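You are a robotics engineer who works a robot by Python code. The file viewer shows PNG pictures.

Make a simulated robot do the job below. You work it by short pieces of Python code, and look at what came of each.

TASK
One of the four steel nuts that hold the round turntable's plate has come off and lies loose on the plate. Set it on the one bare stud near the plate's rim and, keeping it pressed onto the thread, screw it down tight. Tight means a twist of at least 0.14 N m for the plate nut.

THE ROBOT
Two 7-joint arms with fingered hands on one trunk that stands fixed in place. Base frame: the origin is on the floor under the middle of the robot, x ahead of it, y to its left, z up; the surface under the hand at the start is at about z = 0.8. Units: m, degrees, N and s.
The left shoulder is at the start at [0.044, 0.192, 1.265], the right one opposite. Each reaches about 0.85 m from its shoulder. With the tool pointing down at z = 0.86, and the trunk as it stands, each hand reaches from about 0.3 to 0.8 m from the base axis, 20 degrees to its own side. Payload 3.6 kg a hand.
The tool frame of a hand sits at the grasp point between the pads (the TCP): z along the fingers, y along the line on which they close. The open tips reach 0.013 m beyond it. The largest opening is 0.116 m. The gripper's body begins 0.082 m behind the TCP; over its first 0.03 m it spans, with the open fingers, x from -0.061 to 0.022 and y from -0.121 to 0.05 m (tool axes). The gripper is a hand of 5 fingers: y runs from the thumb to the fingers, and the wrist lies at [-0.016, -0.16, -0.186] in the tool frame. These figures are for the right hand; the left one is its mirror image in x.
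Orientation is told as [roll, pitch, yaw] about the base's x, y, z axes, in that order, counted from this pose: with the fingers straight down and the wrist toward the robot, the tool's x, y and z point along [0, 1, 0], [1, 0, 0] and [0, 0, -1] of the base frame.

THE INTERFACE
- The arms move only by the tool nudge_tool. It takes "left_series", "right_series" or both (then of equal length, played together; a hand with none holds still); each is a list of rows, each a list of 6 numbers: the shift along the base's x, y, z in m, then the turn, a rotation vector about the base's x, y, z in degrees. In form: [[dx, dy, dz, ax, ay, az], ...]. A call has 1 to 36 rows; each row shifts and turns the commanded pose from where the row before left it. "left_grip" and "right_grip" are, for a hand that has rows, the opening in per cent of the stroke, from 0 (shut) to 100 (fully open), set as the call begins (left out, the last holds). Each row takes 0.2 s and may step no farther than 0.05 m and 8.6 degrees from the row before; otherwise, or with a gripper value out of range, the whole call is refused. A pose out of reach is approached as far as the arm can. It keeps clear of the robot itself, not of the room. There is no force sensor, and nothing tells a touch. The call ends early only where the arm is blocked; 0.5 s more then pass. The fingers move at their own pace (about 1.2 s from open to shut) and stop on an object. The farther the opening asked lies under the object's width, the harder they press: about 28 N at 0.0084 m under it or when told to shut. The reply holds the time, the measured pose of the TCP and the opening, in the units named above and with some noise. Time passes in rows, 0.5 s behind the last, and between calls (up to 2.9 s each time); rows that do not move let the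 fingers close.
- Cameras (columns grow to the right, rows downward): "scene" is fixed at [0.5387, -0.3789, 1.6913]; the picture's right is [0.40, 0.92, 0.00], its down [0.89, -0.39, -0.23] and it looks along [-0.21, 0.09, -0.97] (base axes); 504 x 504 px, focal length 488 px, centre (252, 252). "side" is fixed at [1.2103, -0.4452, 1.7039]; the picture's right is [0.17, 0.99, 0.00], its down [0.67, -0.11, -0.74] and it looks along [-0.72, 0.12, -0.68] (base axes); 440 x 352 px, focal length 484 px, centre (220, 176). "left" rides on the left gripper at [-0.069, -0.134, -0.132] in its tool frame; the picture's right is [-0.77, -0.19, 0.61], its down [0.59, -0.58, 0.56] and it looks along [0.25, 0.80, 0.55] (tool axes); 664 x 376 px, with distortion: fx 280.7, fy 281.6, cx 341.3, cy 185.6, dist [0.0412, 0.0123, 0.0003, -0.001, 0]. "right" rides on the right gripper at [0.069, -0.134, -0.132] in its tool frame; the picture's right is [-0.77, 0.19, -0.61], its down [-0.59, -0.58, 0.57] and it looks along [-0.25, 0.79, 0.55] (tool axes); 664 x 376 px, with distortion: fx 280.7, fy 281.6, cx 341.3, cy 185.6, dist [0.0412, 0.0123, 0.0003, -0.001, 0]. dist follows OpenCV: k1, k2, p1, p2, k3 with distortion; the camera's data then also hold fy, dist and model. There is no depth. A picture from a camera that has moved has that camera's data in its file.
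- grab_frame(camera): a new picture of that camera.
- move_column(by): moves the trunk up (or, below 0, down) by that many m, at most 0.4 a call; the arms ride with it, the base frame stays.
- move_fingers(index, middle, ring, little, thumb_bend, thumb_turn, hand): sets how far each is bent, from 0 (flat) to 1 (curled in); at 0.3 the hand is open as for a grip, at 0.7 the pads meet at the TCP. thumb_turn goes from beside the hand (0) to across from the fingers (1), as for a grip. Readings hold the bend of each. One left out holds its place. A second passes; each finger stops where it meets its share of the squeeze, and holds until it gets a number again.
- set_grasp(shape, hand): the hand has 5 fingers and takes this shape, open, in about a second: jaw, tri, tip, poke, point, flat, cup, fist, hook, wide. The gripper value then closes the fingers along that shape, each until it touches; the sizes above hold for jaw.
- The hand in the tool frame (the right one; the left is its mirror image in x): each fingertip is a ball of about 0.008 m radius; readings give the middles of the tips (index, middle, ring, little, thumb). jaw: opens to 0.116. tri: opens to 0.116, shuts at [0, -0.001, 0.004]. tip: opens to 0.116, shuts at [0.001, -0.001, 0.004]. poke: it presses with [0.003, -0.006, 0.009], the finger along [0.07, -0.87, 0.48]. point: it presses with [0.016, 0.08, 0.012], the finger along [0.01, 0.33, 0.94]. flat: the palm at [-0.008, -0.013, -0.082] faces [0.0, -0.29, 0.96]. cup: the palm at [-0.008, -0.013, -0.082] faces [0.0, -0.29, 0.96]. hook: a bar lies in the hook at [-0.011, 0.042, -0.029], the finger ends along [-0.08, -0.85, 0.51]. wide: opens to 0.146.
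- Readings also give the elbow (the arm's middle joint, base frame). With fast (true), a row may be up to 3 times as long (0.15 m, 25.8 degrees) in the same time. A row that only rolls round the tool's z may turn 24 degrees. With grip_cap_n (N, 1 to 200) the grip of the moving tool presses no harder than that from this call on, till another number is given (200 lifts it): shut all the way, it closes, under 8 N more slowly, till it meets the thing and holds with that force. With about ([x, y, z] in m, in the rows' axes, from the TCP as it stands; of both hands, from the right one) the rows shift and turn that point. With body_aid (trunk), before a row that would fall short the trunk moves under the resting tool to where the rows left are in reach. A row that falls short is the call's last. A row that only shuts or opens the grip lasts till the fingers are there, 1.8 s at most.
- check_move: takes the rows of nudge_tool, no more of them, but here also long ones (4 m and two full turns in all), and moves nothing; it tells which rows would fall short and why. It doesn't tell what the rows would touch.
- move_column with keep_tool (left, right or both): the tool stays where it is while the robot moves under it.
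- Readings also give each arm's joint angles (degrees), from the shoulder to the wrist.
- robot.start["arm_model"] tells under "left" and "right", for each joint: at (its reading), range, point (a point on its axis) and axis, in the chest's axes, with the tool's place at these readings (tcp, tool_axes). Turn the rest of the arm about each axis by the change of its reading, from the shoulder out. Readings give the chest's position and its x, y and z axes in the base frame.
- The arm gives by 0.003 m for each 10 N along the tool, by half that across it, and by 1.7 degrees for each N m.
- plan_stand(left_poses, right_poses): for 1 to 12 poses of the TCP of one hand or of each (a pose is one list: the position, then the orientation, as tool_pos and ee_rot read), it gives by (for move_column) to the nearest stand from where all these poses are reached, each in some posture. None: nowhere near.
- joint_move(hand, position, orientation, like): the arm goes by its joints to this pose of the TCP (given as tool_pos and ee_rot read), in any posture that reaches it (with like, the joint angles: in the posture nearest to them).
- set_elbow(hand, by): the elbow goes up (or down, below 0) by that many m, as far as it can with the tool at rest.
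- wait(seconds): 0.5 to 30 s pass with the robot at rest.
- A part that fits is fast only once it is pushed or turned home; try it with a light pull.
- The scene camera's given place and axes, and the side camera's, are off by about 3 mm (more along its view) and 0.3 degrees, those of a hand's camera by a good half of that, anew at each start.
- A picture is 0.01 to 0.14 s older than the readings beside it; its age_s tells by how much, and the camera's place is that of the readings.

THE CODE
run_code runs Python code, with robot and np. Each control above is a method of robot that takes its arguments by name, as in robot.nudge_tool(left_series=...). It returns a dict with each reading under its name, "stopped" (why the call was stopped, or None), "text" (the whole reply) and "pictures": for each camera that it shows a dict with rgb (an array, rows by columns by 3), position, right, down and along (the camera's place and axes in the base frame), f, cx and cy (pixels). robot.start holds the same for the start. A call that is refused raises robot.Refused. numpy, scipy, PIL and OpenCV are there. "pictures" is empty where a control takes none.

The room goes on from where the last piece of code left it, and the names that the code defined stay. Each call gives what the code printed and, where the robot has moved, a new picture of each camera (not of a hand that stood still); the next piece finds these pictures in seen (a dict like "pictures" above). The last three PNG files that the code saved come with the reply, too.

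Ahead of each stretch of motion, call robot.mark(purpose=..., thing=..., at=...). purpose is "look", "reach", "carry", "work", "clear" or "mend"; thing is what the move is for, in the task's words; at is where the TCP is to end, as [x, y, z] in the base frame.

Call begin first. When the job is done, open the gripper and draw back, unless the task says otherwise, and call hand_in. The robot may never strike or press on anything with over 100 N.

Request:
begin()

```text
The code runs in /workdir/runs/start0.
time: 0.0
left_tool_pos: [0.4316, -0.0388, 1.0526]
left_ee_rot: [-0.1, 0.0, 0.0]
left_gripper_width: 0.1159
left_shape: jaw
left_bend: [0.3, 0.3, 0.3, 0.3, 0.3, 0.98]
left_fingertips: [[-0.0091, 0.0654, 0.0053], [0.0094, 0.0661, 0.0044], [0.0283, 0.0664, -0.0004], [0.0439, 0.0657, -0.0202], [-0.0001, -0.0666, 0.004]]
left_joint angles: [28.6, -10.0, -34.9, 128.9, -27.9, -114.7, 25.6]
left_elbow: [0.1821, 0.1096, 0.9935]
right_tool_pos: [0.3526, -0.4561, 1.0162]
right_ee_rot: [-0.1, 0.0, 0.0]
right_gripper_width: 0.1159
right_shape: jaw
right_bend: [0.3, 0.3, 0.3, 0.3, 0.3, 0.98]
right_fingertips: [[0.0091, 0.0655, 0.0047], [-0.0101, 0.0664, 0.0052], [-0.0276, 0.0668, -0.0003], [-0.0438, 0.0668, -0.0195], [0.0004, -0.0669, 0.0044]]
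right_joint angles: [-64.8, 81.1, 44.3, 122.4, 69.1, -24.4, 20.7]
right_elbow: [-0.0816, -0.4838, 1.2994]
trunk travel left (down, up): [-0.456, 0.306]
chest position: [0.0153, -0.0008, 1.2645]
chest axes: [[0.9989, 0.0002, -0.0478], [-0.0002, 1.0, 0.0004], [0.0478, -0.0004, 0.9989]]
at 0 s; pictures: scene, right, left, side
```

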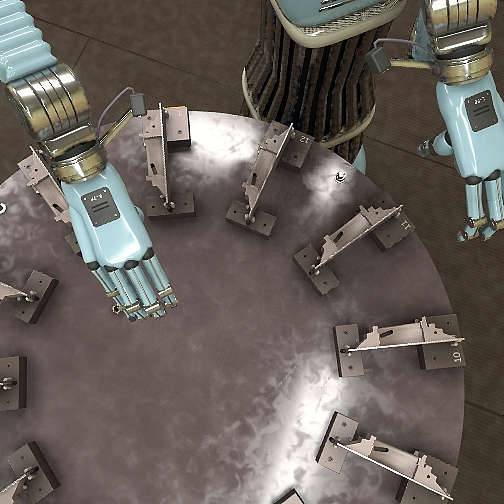

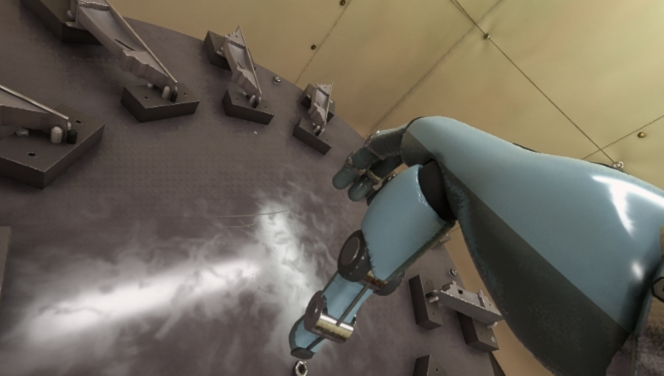

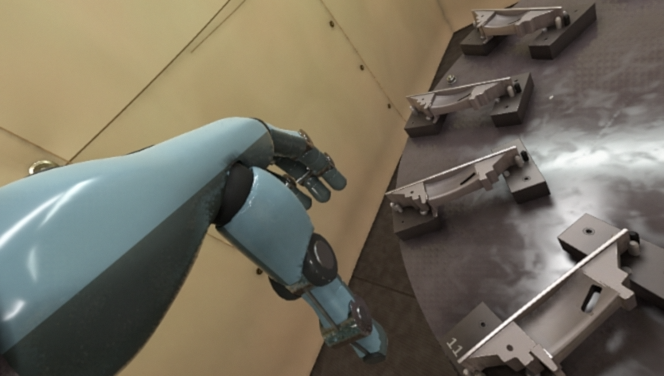

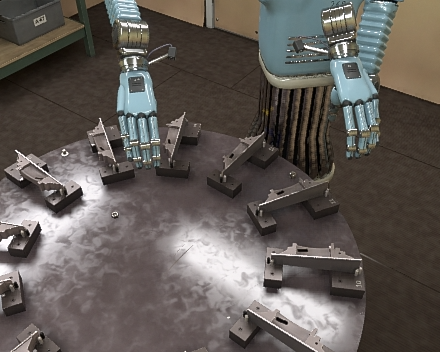

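```python
from PIL import Image
import cv2, json
S=robot.start
print(S.keys())
for k,v in S['pictures'].items():
    print(k,{a:(b if a!='rgb' else b.shape) for a,b in v.items()})
print(S['arm_model'])
def crop(p,c,r,name,s=8):
    im=Image.fromarray(p['rgb']).crop((c[0]-r,c[1]-r,c[0]+r,c[1]+r)).resize((2*r*s,2*r*s),Image.BICUBIC)
    if name: im.save(name)
    return im
P=S['pictures']
Image.fromarray(P['scene']['rgb']).resize((1512,1512),Image.BICUBIC).save('a.png')
Image.fromarray(P['side']['rgb']).resize((1540,1232),Image.BICUBIC).save('b.png')
Image.fromarray(P['right']['rgb']).resize((1660,940),Image.BICUBIC).save('c.png')
```

```text
dict_keys(['stopped', 'text', 'time', 'left_tool_pos', 'left_ee_rot', 'left_gripper_width', 'left_shape', 'left_bend', 'left_fingertips', 'left_joint angles', 'left_elbow', 'right_tool_pos', 'right_ee_rot', 'right_gripper_width', 'right_shape', 'right_bend', 'right_fingertips', 'right_joint angles', 'right_elbow', 'trunk travel left (down, up)', 'chest position', 'chest axes', 'pictures', 'arm_model'])
scene {'position': array([ 0.5387, -0.3789,  1.6913]), 'right': array([0.3956, 0.9184, 0.    ]), 'down': array([ 0.8942, -0.3852, -0.2281]), 'along': array([-0.2095,  0.0902, -0.9736]), 'f': 487.7, 'cx': 252.0, 'cy': 252.0, 'age_s': 0.032, 'rgb': (504, 504, 3)}
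right {'position': array([ 0.219 , -0.3872,  1.1496]), 'right': array([ 0.1884, -0.7678,  0.6125]), 'down': array([-0.5769, -0.5913, -0.5636]), 'along': array([ 0.7947, -0.2471, -0.5544]), 'f': 280.7, 'cx': 341.3, 'cy': 185.6, 'fy': 281.6, 'dist': array([ 0.0412,  0.0123,  0.0003, -0.001 ,  0.    ]), 'model': 'radial', 'age_s': 0.024, 'rgb': (376, 664, 3)}
left {'position': array([ 0.2964, -0.1061,  1.1847]), 'right': array([-0.1864, -0.7683, -0.6124]), 'down': array([-0.5769,  0.5901, -0.5647]), 'along': array([ 0.7953,  0.2481, -0.5532]), 'f': 280.7, 'cx': 341.3, 'cy': 185.6, 'fy': 281.6, 'dist': array([ 0.0412,  0.0123,  0.0003, -0.001 ,  0.    ]), 'model': 'radial', 'age_s': 0.037, 'rgb': (376, 664, 3)}
side {'position': array([ 1.2103, -0.4452,  1.7039]), 'right': array([0.168 , 0.9858, 0.    ]), 'down': array([ 0.6684, -0.1139, -0.7351]), 'along': array([-0.7246,  0.1235, -0.678 ]), 'f': 483.6, 'cx': 220.0, 'cy': 176.0, 'age_s': 0.049, 'rgb': (352, 440, 3)}
{'left': {'at': [28.62, -10.0, -34.86, 128.87, -27.86, -114.65, 25.57], 'range': [[-66.0, 170.0], [-23.0, 147.0], [-147.0, 147.0], [2.0, 144.0], [-164.0, 164.0], [-115.0, 115.0], [-172.0, 172.0]], 'point': [[0.0198, 0.1251, 0.0], [0.0294, 0.1924, 0.0023], [0.0693, 0.1731, -0.0801], [0.1798, 0.1086, -0.2595], [0.2184, 0.0556, -0.1885], [0.2567, -0.0212, -0.0125], [0.2993, -0.0212, -0.0473]], 'axis': [[0.0, -0.9555, -0.2951], [0.8778, -0.1414, 0.4578], [-0.4262, 0.2061, 0.8808], [-0.6813, -0.7137, -0.1627], [-0.1959, 0.3919, -0.8989], [-0.2728, -0.9023, -0.3339], [-0.7744, -0.0001, 0.6327]], 'slides': [False, False, False, False, False, False, False], 'tcp': [0.4256, -0.0374, -0.1909], 'tool_axes': [[-0.0003, 1.0, -0.0003], [0.9989, 0.0003, 0.048], [0.048, -0.0003, -0.9989]]}, 'right': {'at': [-64.85, 81.12, 44.29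, 122.41, 69.07, -24.39, 20.71], 'range': [[-66.0, 170.0], [-23.0, 147.0], [-147.0, 147.0], [2.0, 144.0], [-164.0, 164.0], [-115.0, 115.0], [-172.0, 172.0]], 'point': [[0.0198, -0.124, 0.0001], [0.0016, -0.1886, 0.0112], [-0.0356, -0.2741, 0.0194], [-0.0971, -0.4854, 0.0305], [-0.0057, -0.5007, 0.0028], [0.1802, -0.472, -0.0516], [0.2228, -0.4719, -0.0864]], 'axis': [[-0.0001, -0.9552, 0.2959], [-0.4252, 0.2679, 0.8646], [-0.3977, -0.9133, 0.0874], [0.2852, -0.0325, 0.9579], [0.9494, 0.1469, -0.2776], [0.2249, -0.935, 0.2742], [0.7741, 0.0005, -0.633]], 'slides': [False, False, False, False, False, False, False], 'tcp': [0.349, -0.4557, -0.2301], 'tool_axes': [[-0.0011, 1.0, -0.0005], [0.9989, 0.0011, 0.0476], [0.0476, -0.0005, -0.9989]]}}
at 0 s; pictures: a.png, b.png, c.png
```

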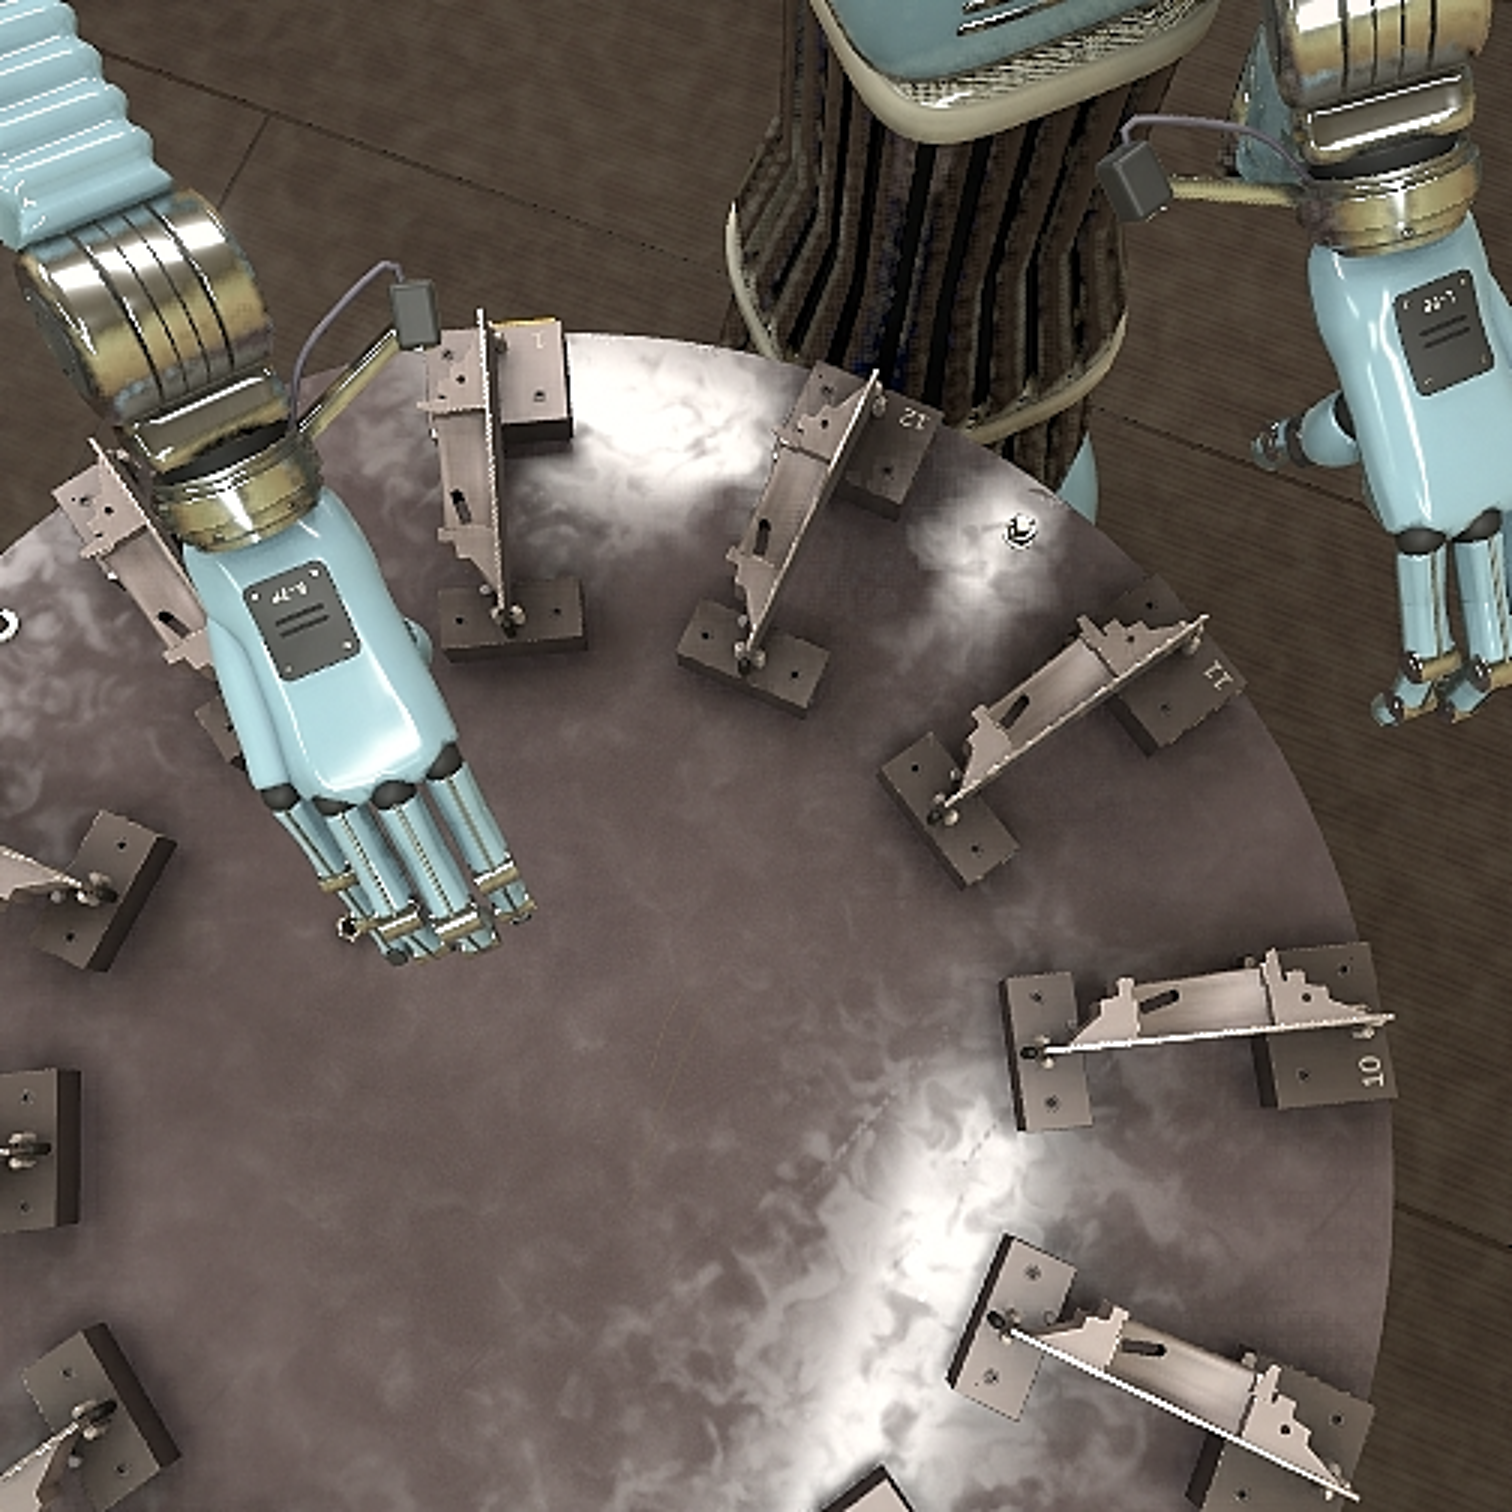

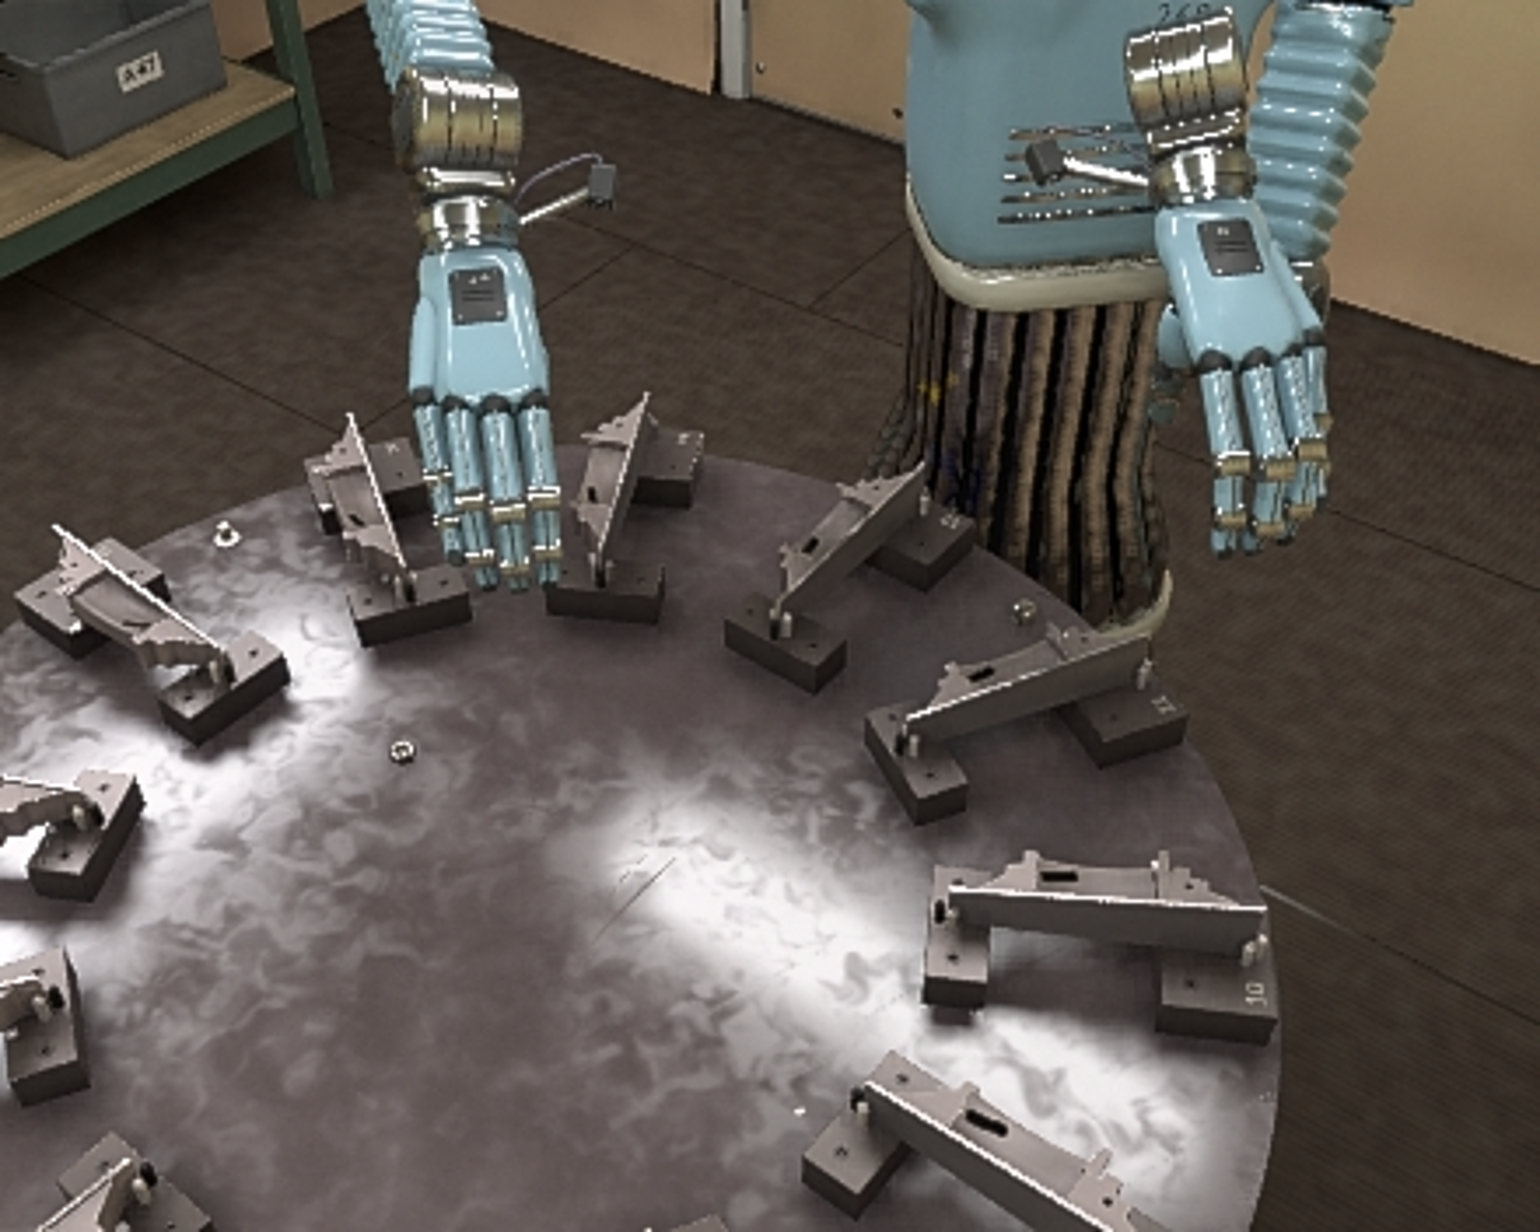

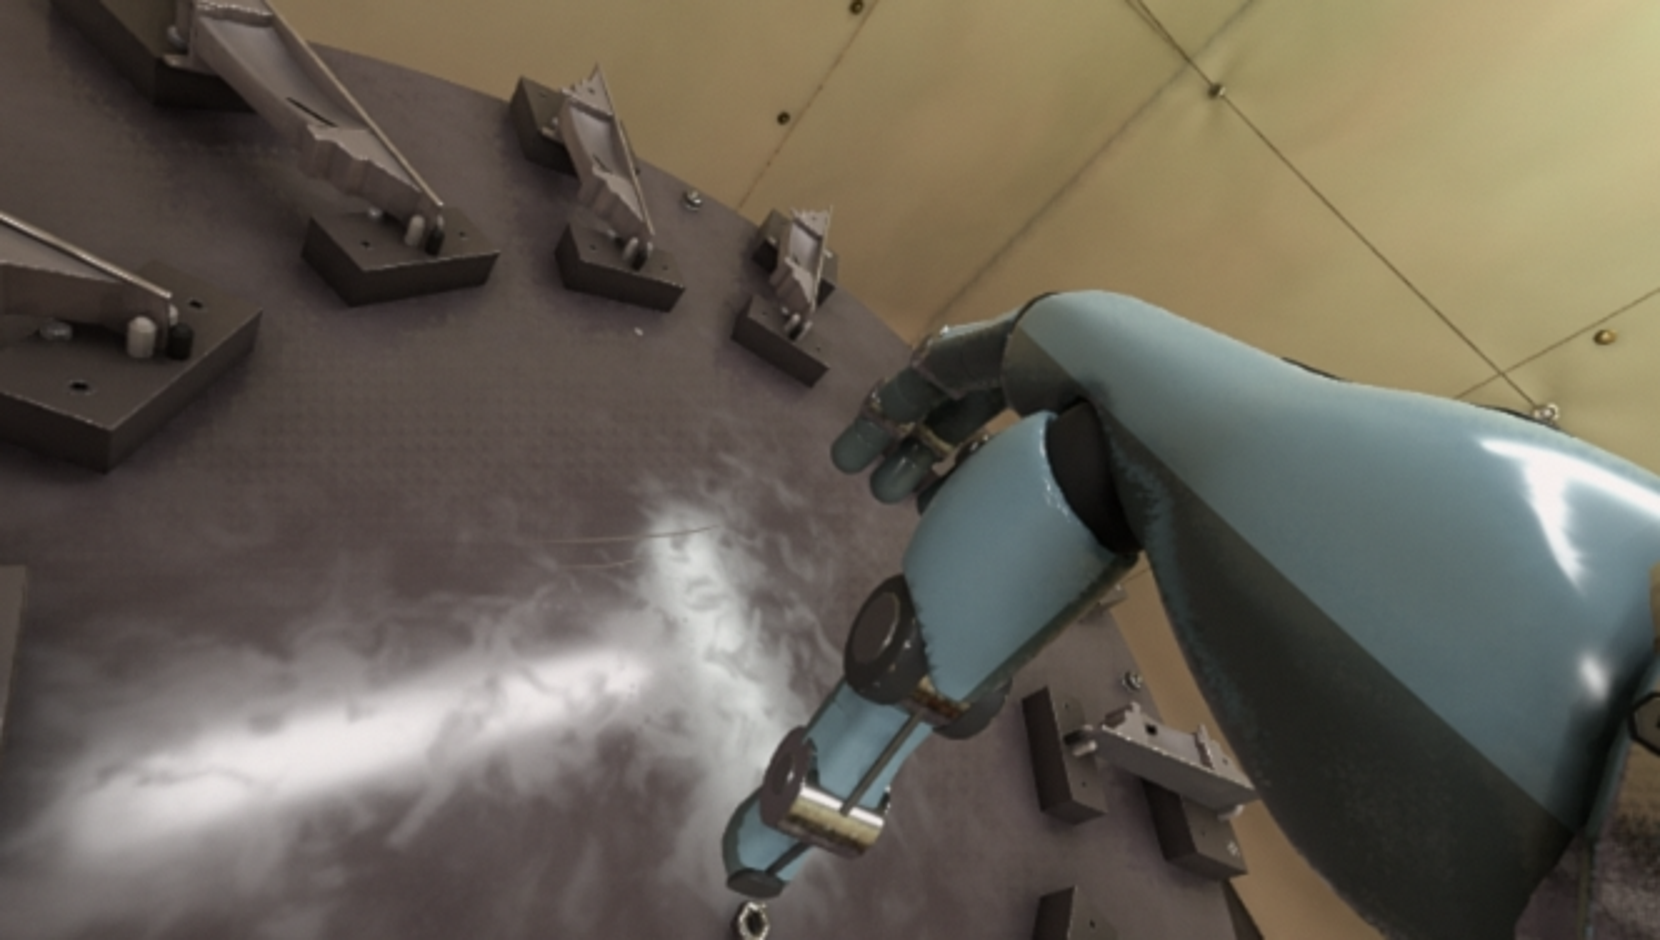

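```python
def ray(p,uv):
    u,v=uv
    fx=p['f']; fy=p.get('fy',fx)
    if 'dist' in p:
        K=np.array([[fx,0,p['cx']],[0,fy,p['cy']],[0,0,1]])
        x,y=cv2.undistortPoints(np.array([[[u,v]]],float),K,np.array(p['dist'],float))[0,0]
    else:
        x=(u-p['cx'])/fx; y=(v-p['cy'])/fy
    d=np.array(p['along'])+x*np.array(p['right'])+y*np.array(p['down'])
    return np.array(p['position']),d/np.linalg.norm(d)
def proj(p,X):
    X=np.atleast_2d(X)-np.array(p['position'])
    c=np.c_[X@p['right'],X@p['down'],X@p['along']]
    fx=p['f']; fy=p.get('fy',fx)
    K=np.array([[fx,0,p['cx']],[0,fy,p['cy']],[0,0,1]])
    d=np.array(p.get('dist',np.zeros(5)),float)
    return cv2.projectPoints(c,np.zeros(3),np.zeros(3),K,d)[0][:,0]
def tri(rays):
    A=np.zeros((3,3));b=np.zeros(3)
    for o,d in rays:
        M=np.eye(3)-np.outer(d,d);A+=M;b+=M@o
    X=np.linalg.solve(A,b)
    return X,[np.linalg.norm(np.cross(X-o,d)) for o,d in rays]
def onz(p,uv,z):
    o,d=ray(p,uv);return o+d*(z-o[2])/d[2]
def montage(lst,name,r=14,s=14):
    ims=[crop(p,c,r,None,s) for p,c in lst]
    n=len(ims);w=2*r*s;cols=min(n,4);rows=(n+cols-1)//cols
    M=Image.new('RGB',(w*cols,w*rows))
    for i,im in enumerate(ims):M.paste(im,((i%cols)*w,(i//cols)*w))
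    M.save(name)
# average several frames
def avg(cam,n=6):
    fs=[robot.grab_frame(camera=cam) for i in range(n)]
    ps=[f['pictures'][cam] for f in fs]
    p=dict(ps[-1]);p['rgb']=np.mean([q['rgb'].astype(float) for q in ps],0).round().astype(np.uint8)
    for k in ['position','right','down','along']:
        p[k]=np.mean([q[k] for q in ps],0)
    return p
P0={c:avg(c) for c in ['scene','side','right','left']}
montage([(P0['scene'],(116,309)),(P0['side'],(115,214)),(P0['right'],(301,368)),(P0['scene'],(2,208)),(P0['side'],(64,153)),(P0['scene'],(340,177)),(P0['side'],(292,174)),(P0['left'],(452,78))],'a.png')
print(tri([ray(P0['scene'],(116,309.5)),ray(P0['side'],(115,214.5)),ray(P0['right'],(301,368))]))
print(tri([ray(P0['scene'],(1,208)),ray(P0['side'],(64.5,153.5))]))
print(tri([ray(P0['scene'],(340,177)),ray(P0['side'],(292.5,174.5))]))
print(robot.grab_frame(camera='scene')['text'])
```

```text
(array([ 0.35298459, -0.56381602,  0.81249423]), [np.float64(0.0026063680251844626), np.float64(0.002013290965644999), np.float64(0.003268508361759806)])
(array([ 0.07701134, -0.70624373,  0.80165283]), [np.float64(0.002600268380527614), np.float64(0.0026002683805276964)])
(array([ 0.27902632, -0.08332554,  0.80710495]), [np.float64(0.0012704183950298224), np.float64(0.0012704183950299794)])
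taken
at 0 s; pictures: a.png
```

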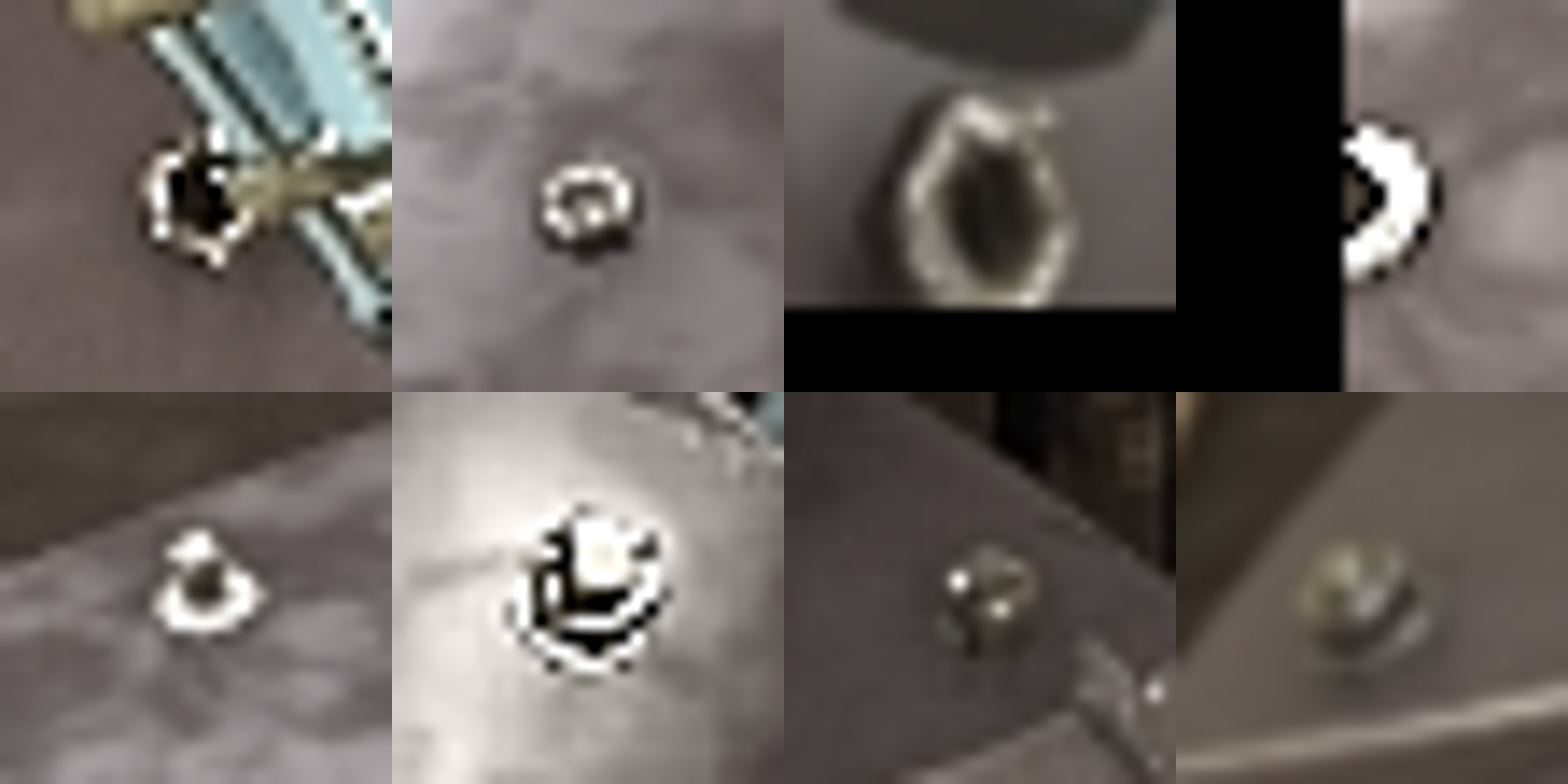

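```python
sc,sd=P0['scene'],P0['side']
def T(a,b):
    X,e=tri([ray(sc,(a[0]/3-0.5,a[1]/3-0.5)),ray(sd,(b[0]/3.5-0.5,b[1]/3.5-0.5))]);return X.round(4),np.round(e[0],4)
print('blade12 outer',T((877,370),(922,463)))
print('blade11 outer',T((1207,616),(1150,636)))
print('blade11 inner',T((945,805),(905,722)))
print('blade10 outer',T((1393,1018),(1263,908)))
print('blade10 inner',T((1045,1050),(950,888)))
print('blade1 outer',T((481,310),(647,393)))
print('blade2 outer',T((93,440),(351,414)))
print('block10 corner',T((1396,1097),(1277,1020)))
print('block10 corner',T((1277,1107),(1160,1008)))
print('block11 corner',T((1244,690),(1186,716)))
print('block12 corner',T((829,657),(846,644)))
Image.fromarray(sd['rgb']).crop((0,100,160,230)).resize((1600,1300),Image.BICUBIC).save('a.png')
Image.fromarray(sc['rgb']).crop((0,110,150,330)).resize((1050,1540),Image.BICUBIC).save('b.png')
import inspect
print([m for m in dir(robot) if not m.startswith('_')])
```

```text
blade12 outer (array([ 0.1715, -0.1444,  0.8811]), np.float64(0.0024))
blade11 outer (array([ 0.3892, -0.0298,  0.876 ]), np.float64(0.0017))
blade11 inner (array([ 0.4286, -0.2162,  0.8606]), np.float64(0.0027))
blade10 outer (array([ 0.6356, -0.0444,  0.881 ]), np.float64(0.0014))
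blade10 inner (array([ 0.5767, -0.2231,  0.8644]), np.float64(0.0013))
blade1 outer (array([ 0.0375, -0.3497,  0.8794]), np.float64(0.0018))
blade2 outer (array([ 0.0251, -0.5946,  0.8782]), np.float64(0.0016))
block10 corner (array([ 0.6817, -0.0433,  0.83  ]), np.float64(0.0013))
block10 corner (array([ 0.6599, -0.1086,  0.8274]), np.float64(0.0021))
block11 corner (array([ 0.4327, -0.0123,  0.8349]), np.float64(0.0009))
block12 corner (array([ 0.3118, -0.2344,  0.8277]), np.float64(0.0011))
['Refused', 'start']
at 0 s; pictures: a.png, b.png
```

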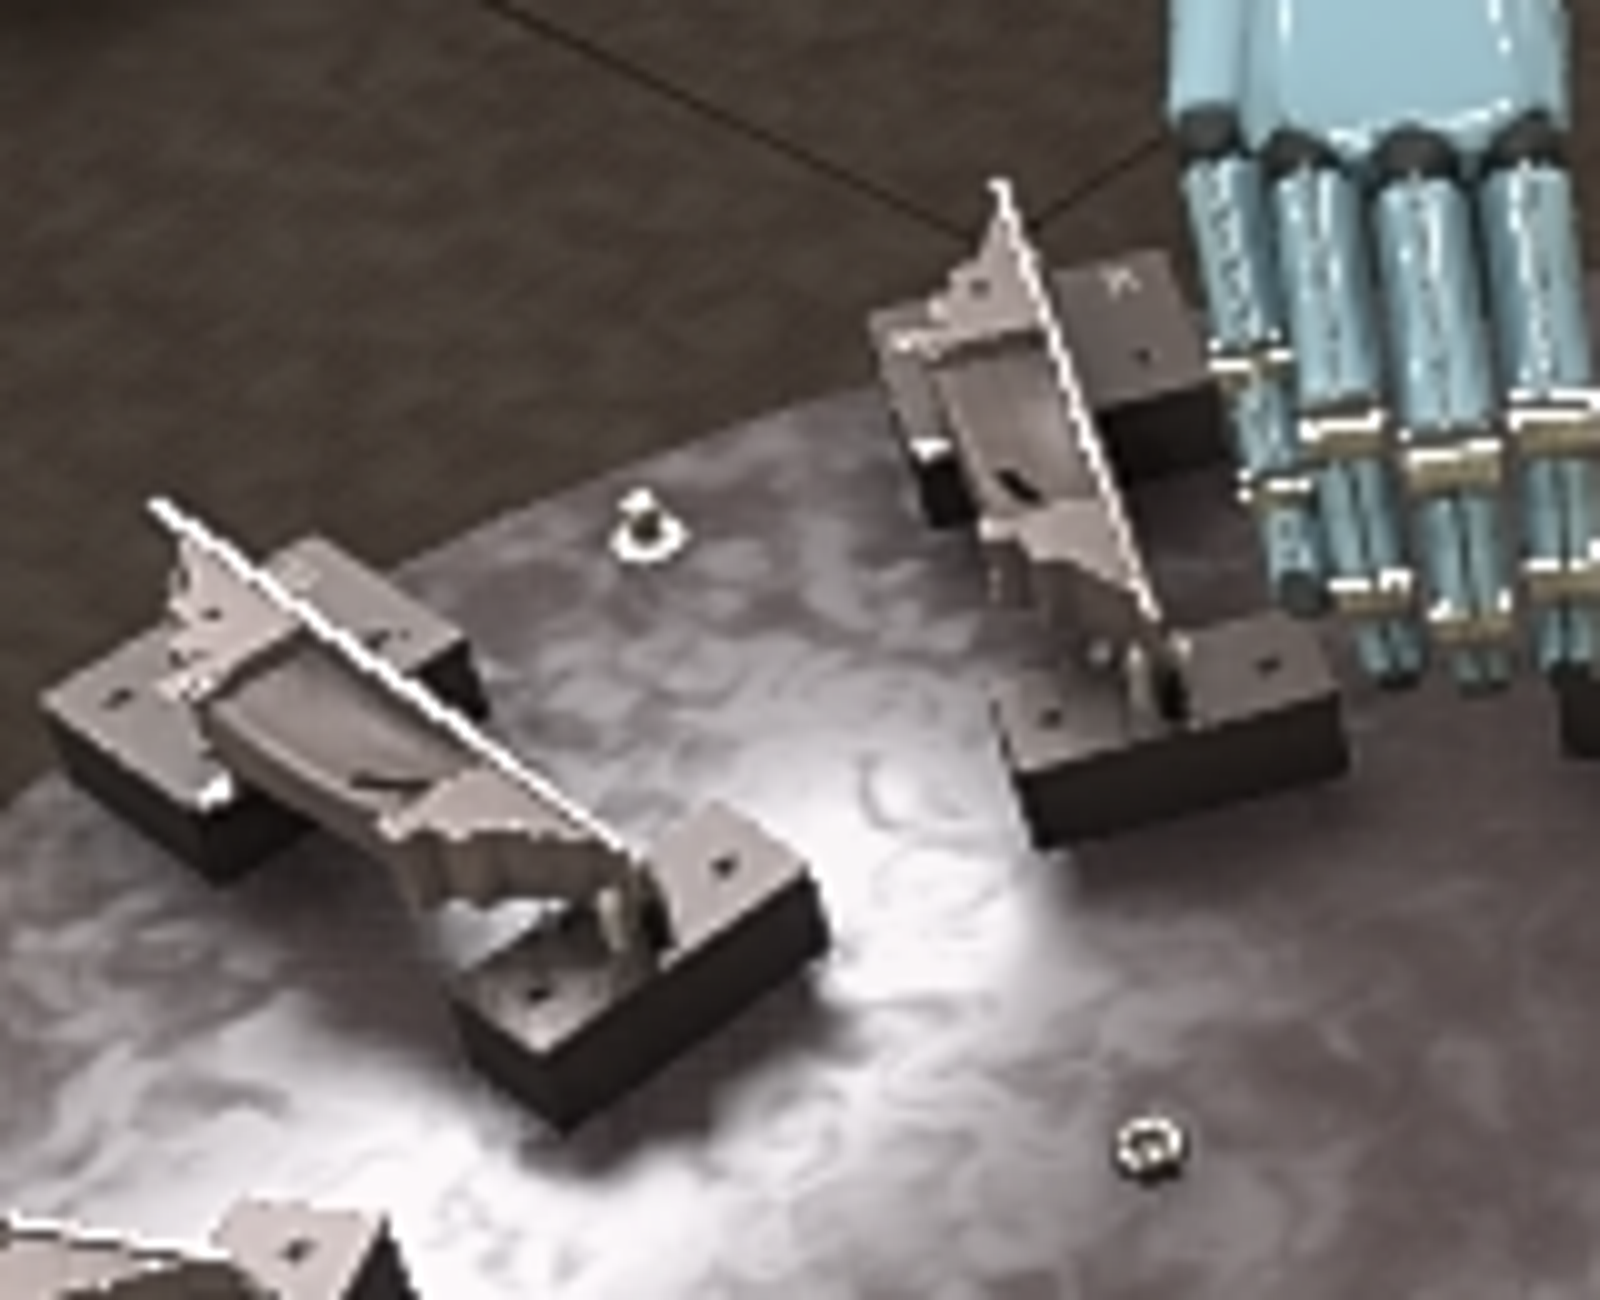

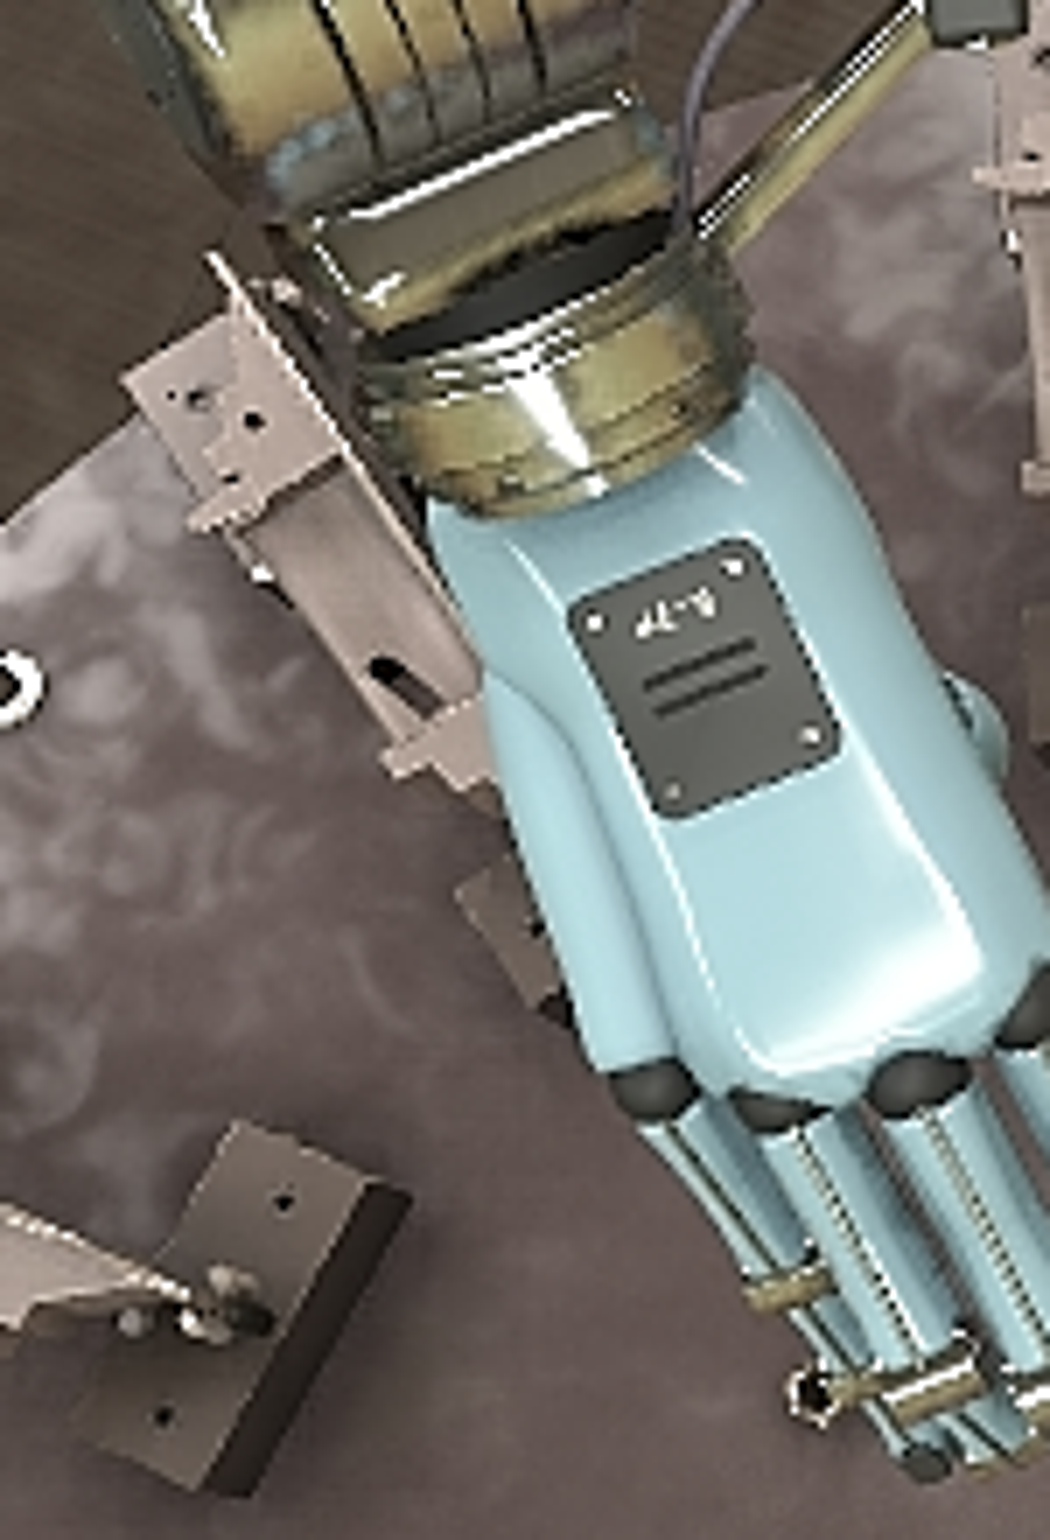

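```python
from scipy.spatial.transform import Rotation as Rot
R0=np.array([[0,1,0],[1,0,0],[0,0,-1.]]).T
def Rtool(rpy): return Rot.from_euler('xyz',rpy,degrees=True).as_matrix()@R0
tp=np.array(S['right_tool_pos']);Rt=Rtool(S['right_ee_rot'])
def totool(p,tp,Rt):
    q=dict(p);q['position']=Rt.T@(p['position']-tp)
    for k in ['right','down','along']:q[k]=Rt.T@p[k]
    return q
ct=totool(P0['right'],tp,Rt);print({k:ct[k].round(4) for k in ['position','right','down','along']})
for nm,uv,x in [('mcp',(883,640),0.012),('ip',(785,778),0.009),('tip',(755,860),0.0),('base',(1090,470),0.008),('mcp back',(990,715),-0.005),('ipback',(865,845),-0.005)]:
    o,d=ray(ct,(uv[0]/2.5-.5,uv[1]/2.5-.5));print(nm,(o+d*(x-o[0])/d[0]).round(4))
print(proj(ct,np.array(S['right_fingertips']))*2.5)
# fixtures
def Ts(a,b):
    X,e=tri([ray(sc,(a[0]/7-0.5,a[1]/7-0.5+110)),ray(sd,(b[0]/10-0.5,b[1]/10-0.5+100))]);return X.round(4),np.round(e[0],4)
print('f2 outer lug',Ts((195,525),(895,345)))
print('f2 inner lug',Ts((388,765),(985,525)))
print('f2 block corner',Ts((122,378),(870,315)))
print('f2 block corner2',Ts((262,572),(930,450)))
for nm,b,z in [('f3 blade outer',(155,503),0.879),('f3 blade inner',(640,860),0.863),('f3 block c1',(320,540),0.829),('f3 block c2',(465,640),0.829),('f3 inner block',(722,805),0.828)]:
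    print(nm,onz(sd,(b[0]/10-.5,b[1]/10-.5+100),z).round(4))
st=np.array([0.077,-0.706,0.825])
for y0 in [0]:
    rows=[[0,-0.1,-0.05,0,0,0],[st[0]-tp[0],st[1]-tp[1]+0.1,-0.05,0,0,0],[0,0,st[2]-tp[2]+0.1,0,0,0]]+[[0,0,0,0,0,-10]]*30
    print(robot.check_move(right_series=rows)['text'])
    rows=[[0,-0.1,-0.05,0,0,0],[st[0]-tp[0],st[1]-tp[1]+0.1,-0.05,0,0,-40],[0,0,st[2]-tp[2]+0.1,0,0,0]]+[[0,0,0,0,0,10]]*20
    print(robot.check_move(right_series=rows))
```

```text
{'position': array([ 0.0687, -0.1336, -0.1335]), 'right': array([-0.7689,  0.1884, -0.6112]), 'down': array([-0.5903, -0.5769,  0.5646]), 'along': array([-0.2461,  0.7947,  0.5548])}
mcp [ 0.012  -0.0453 -0.0439]
ip [ 0.009  -0.0612 -0.0139]
tip [ 0.     -0.0672  0.007 ]
base [ 0.008  -0.0315 -0.0911]
mcp back [-0.005  -0.0568 -0.0556]
ipback [-0.005  -0.0704 -0.0245]
[[ 849.97480678  459.33414043]
 [ 890.25319948  490.04352409]
 [ 936.20717628  509.07881196]
 [1006.4603019   506.74005852]
 [ 759.419866    853.12192957]]
f2 outer lug (array([ 0.0899, -0.6241,  0.8722]), np.float64(0.0021))
f2 inner lug (array([ 0.1687, -0.5993,  0.8682]), np.float64(0.0016))
f2 block corner (array([ 0.02  , -0.6409,  0.8323]), np.float64(0.0016))
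f2 block corner2 (array([ 0.0889, -0.6222,  0.8337]), np.float64(0.0012))
f3 blade outer [ 0.1348 -0.8177  0.879 ]
f3 blade inner [ 0.2803 -0.6854  0.863 ]
f3 block c1 [ 0.0943 -0.7923  0.829 ]
f3 block c2 [ 0.1451 -0.7482  0.829 ]
f3 inner block [ 0.2236 -0.6753  0.828 ]
right hand would fall short: row 22, 23, 24, 25, 26, 27, 28, 29, 30, 31, 32, 33 (row 22: the arm is stretched; short by 0.0 m and 5.0 degrees; no clear posture reaches the last pose from here; with body_aid the robot looks for a place from which the rows are in reach)
right fingertips at the last pose, as now bent (base frame): [[0.102, -0.644, 0.821], [0.118, -0.654, 0.821], [0.134, -0.663, 0.826], [0.148, -0.671, 0.846], [0.043, -0.764, 0.822]]
{'stopped': None, 'text': 'right hand would fall short: row 8, 9, 10, 11, 12, 13, 14, 15, 16, 17, 18, 19, 20, 21, 22, 23 (row 8: the arm is stretched; short by 0.002 m and 7.0 degrees; the last pose is in reach with the trunk moved by -0.1 m; with body_aid the robot looks for a place from which the rows are in reach)\nright fingertips at the last pose, as now bent (base frame): [[0.011, -0.692, 0.821], [0.018, -0.674, 0.821], [0.024, -0.657, 0.826], [0.029, -0.642, 0.846], [0.139, -0.729, 0.822]]', 'right hand would fall short': 'row 8, 9, 10, 11, 12, 13, 14, 15, 16, 17, 18, 19, 20, 21, 22, 23 (row 8: the arm is stretched; short by 0.002 m and 7.0 degrees; the last pose is in reach with the trunk moved by -0.1 m; with body_aid the robot looks for a place from which the rows are in reach)', 'right fingertips at the last pose, as now bent (base frame)': [[0.011, -0.692, 0.821], [0.018, -0.674, 0.821], [0.024, -0.657, 0.826], [0.029, -0.642, 0.846], [0.139, -0.729, 0.822]], 'pictures': {}}
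at 0 s; pictures: scene, side
```

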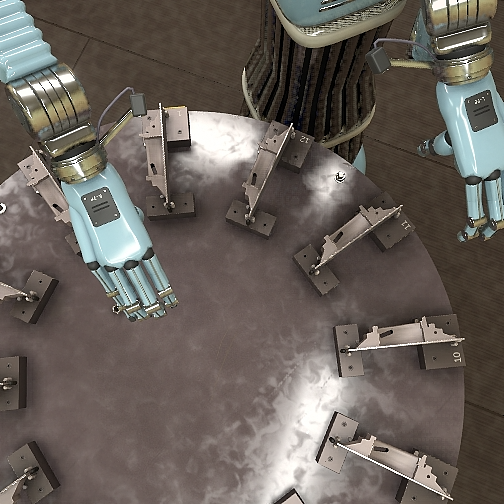

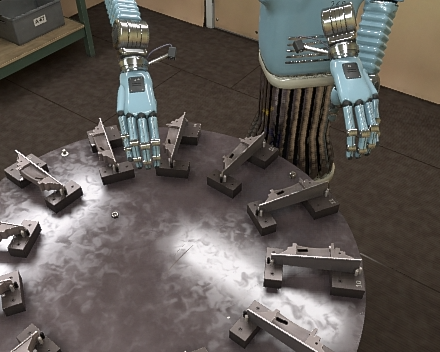

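```python
fs=[robot.grab_frame(camera='right') for i in range(3)]
print([f['pictures']['right']['position'] for f in fs], fs[0].keys())
cmdp=np.array(S['right_tool_pos']);cmdR=Rtool([0,0,0])
LOG=[]
def show(r):
    print('t',r.get('time'),'stopped',r['stopped'])
    for k in ['right_tool_pos','right_ee_rot','right_gripper_width','right_bend','right_fingertips','right_joint angles','right_elbow','chest position']:
        print(' ',k,r.get(k))
def go(rows,**kw):
    global cmdp,cmdR,last
    rows=[[float(x) for x in r] for r in rows]
    r=robot.nudge_tool(right_series=rows,**kw)
    for w in rows:
        cmdp=cmdp+np.array(w[:3]);cmdR=Rot.from_rotvec(w[3:],degrees=True).as_matrix()@cmdR
    last=r;LOG.append(r)
    return r
def line(p1,R1,n,p0=None,Ra=None,ease=True):
    p0=cmdp if p0 is None else p0; Ra=cmdR if Ra is None else Ra
    rv=Rot.from_matrix(R1@Ra.T).as_rotvec(degrees=True)
    t=np.linspace(0,1,n+1)
    if ease: t=0.5*t+0.5*(0.5-0.5*np.cos(np.pi*t))
    return [np.r_[(np.array(p1)-p0)*d,rv*d] for d in np.diff(t)]
robot.mark(purpose='reach',thing='loose plate nut',at=[0.353,-0.564,0.814])
r=robot.set_grasp(shape='tri',hand='right');show(r)
rows=line([0.353,-0.564,0.872],Rtool([0,0,-45]),8)
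print(robot.check_move(right_series=[list(map(float,x)) for x in rows])['text'])
r=go(rows,right_grip=32);show(r)
```

```text
[array([ 0.219 , -0.3872,  1.1496]), array([ 0.219 , -0.3872,  1.1496]), array([ 0.219 , -0.3872,  1.1496])] dict_keys(['stopped', 'text', 'taken', 'pictures'])
t 0.9 stopped None
  right_tool_pos [0.3524, -0.4562, 1.0163]
  right_ee_rot [-0.1, 0.0, -0.1]
  right_gripper_width 0.1072
  right_bend [0.3, 0.3, 0.93, 0.92, 0.36, 0.98]
  right_fingertips [[0.0107, 0.066, 0.005], [-0.0101, 0.0664, 0.0052], [-0.0272, -0.0253, -0.0465], [-0.0383, -0.0279, -0.0514], [0.0004, -0.0669, 0.0044]]
  right_joint angles [-64.8, 81.1, 44.3, 122.4, 69.0, -24.4, 20.8]
  right_elbow [-0.0816, -0.4838, 1.2994]
  chest position [0.0153, -0.0008, 1.2645]
every row is in reach
right fingertips at the last pose, as now bent (base frame): [[0.406, -0.604, 0.868], [0.392, -0.618, 0.868], [0.316, -0.564, 0.922], [0.306, -0.57, 0.927], [0.306, -0.517, 0.869]]
t 3.2 stopped None
  right_tool_pos [0.3524, -0.5636, 0.872]
  right_ee_rot [0.0, 0.2, -44.7]
  right_gripper_width 0.0376
  right_bend [0.57, 0.57, 0.95, 0.96, 0.57, 1.0]
  right_fingertips [[0.0088, 0.0259, 0.0051], [-0.0101, 0.028, 0.0038], [-0.0258, -0.0266, -0.0507], [-0.0365, -0.028, -0.0596], [0.0, -0.0286, 0.0047]]
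  right_joint angles [-23.5, 50.2, 15.1, 109.4, 15.2, -56.5, 56.0]
  right_elbow [-0.0582, -0.4351, 1.0877]
  chest position [0.0153, -0.0007, 1.2642]
at 3 s; pictures: scene, right, side
```

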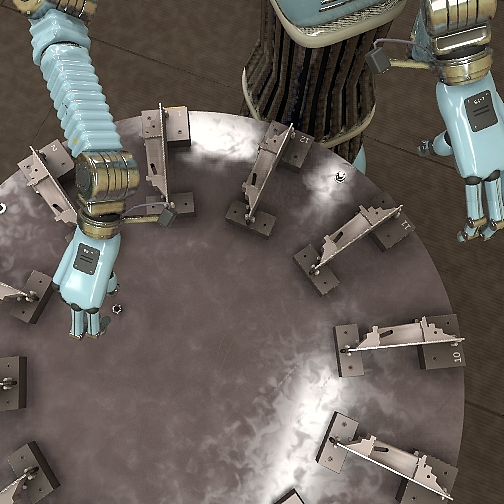

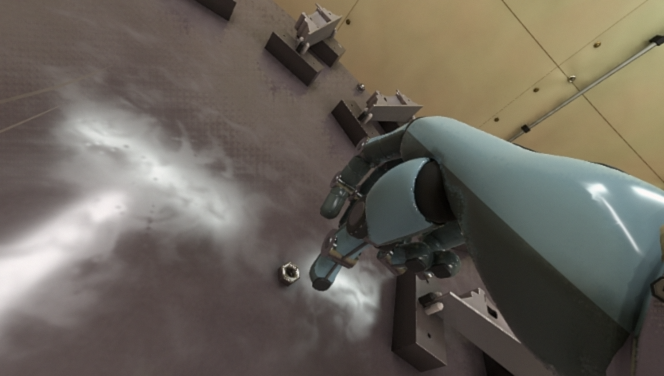

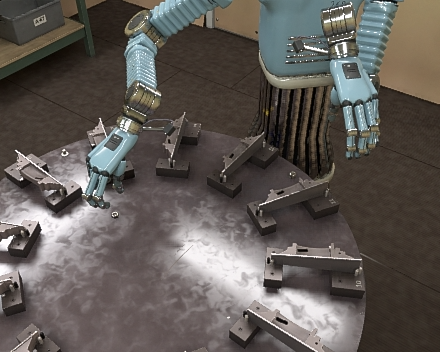

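```python
P1={c:avg(c,8) for c in ['scene','side','right']};r1=last
def big(p,c,r,s,pts=None,lines=None,gam=1.0):
    x0,y0=int(c[0]-r),int(c[1]-r)
    M=np.array([[1/s,0,x0+0.5/s-0.5],[0,1/s,y0+0.5/s-0.5]])
    a=cv2.warpAffine(p['rgb'],M,(2*r*s,2*r*s),flags=cv2.INTER_CUBIC|cv2.WARP_INVERSE_MAP)
    a=(255*(a/255.)**gam).astype(np.uint8).copy()
    f=lambda uv:((np.array(uv)-[x0,y0]+0.5)*s-0.5)
    for q in (pts if pts is not None else []): cv2.circle(a,tuple(int(round(v)) for v in f(q)),3,(255,0,0),-1)
    for L in (lines or []):
        col=(0,255,0)
        if isinstance(L,tuple):L,col=L
        cv2.polylines(a,[np.round(f(L)*16).astype(np.int32)],False,col,1,cv2.LINE_AA,4)
    return a
a=big(P1['right'],(290,272),20,22,gam=0.7);b=big(P1['scene'],(117,309),10,44)
Image.fromarray(np.hstack([a,b])).save('a.png')
Image.fromarray(big(P1['right'],(340,240),80,8,gam=0.7,pts=proj(P1['right'],np.array(r1['right_tool_pos'])+np.array(r1['right_fingertips'])@Rtool(r1['right_ee_rot']).T))).save('b.png')
print({k:v for k,v in P1['right'].items() if k!='rgb'})
```

```text
{'position': array([ 0.3058, -0.4211,  1.0071]), 'right': array([-0.4076, -0.6783,  0.6114]), 'down': array([-0.8264, -0.0109, -0.563 ]), 'along': array([ 0.3885, -0.7348, -0.556 ]), 'f': 280.7, 'cx': 341.3, 'cy': 185.6, 'fy': 281.6, 'dist': array([ 0.0412,  0.0123,  0.0003, -0.001 ,  0.    ]), 'model': 'radial', 'age_s': 0.051}
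at 3 s; pictures: a.png, b.png
```

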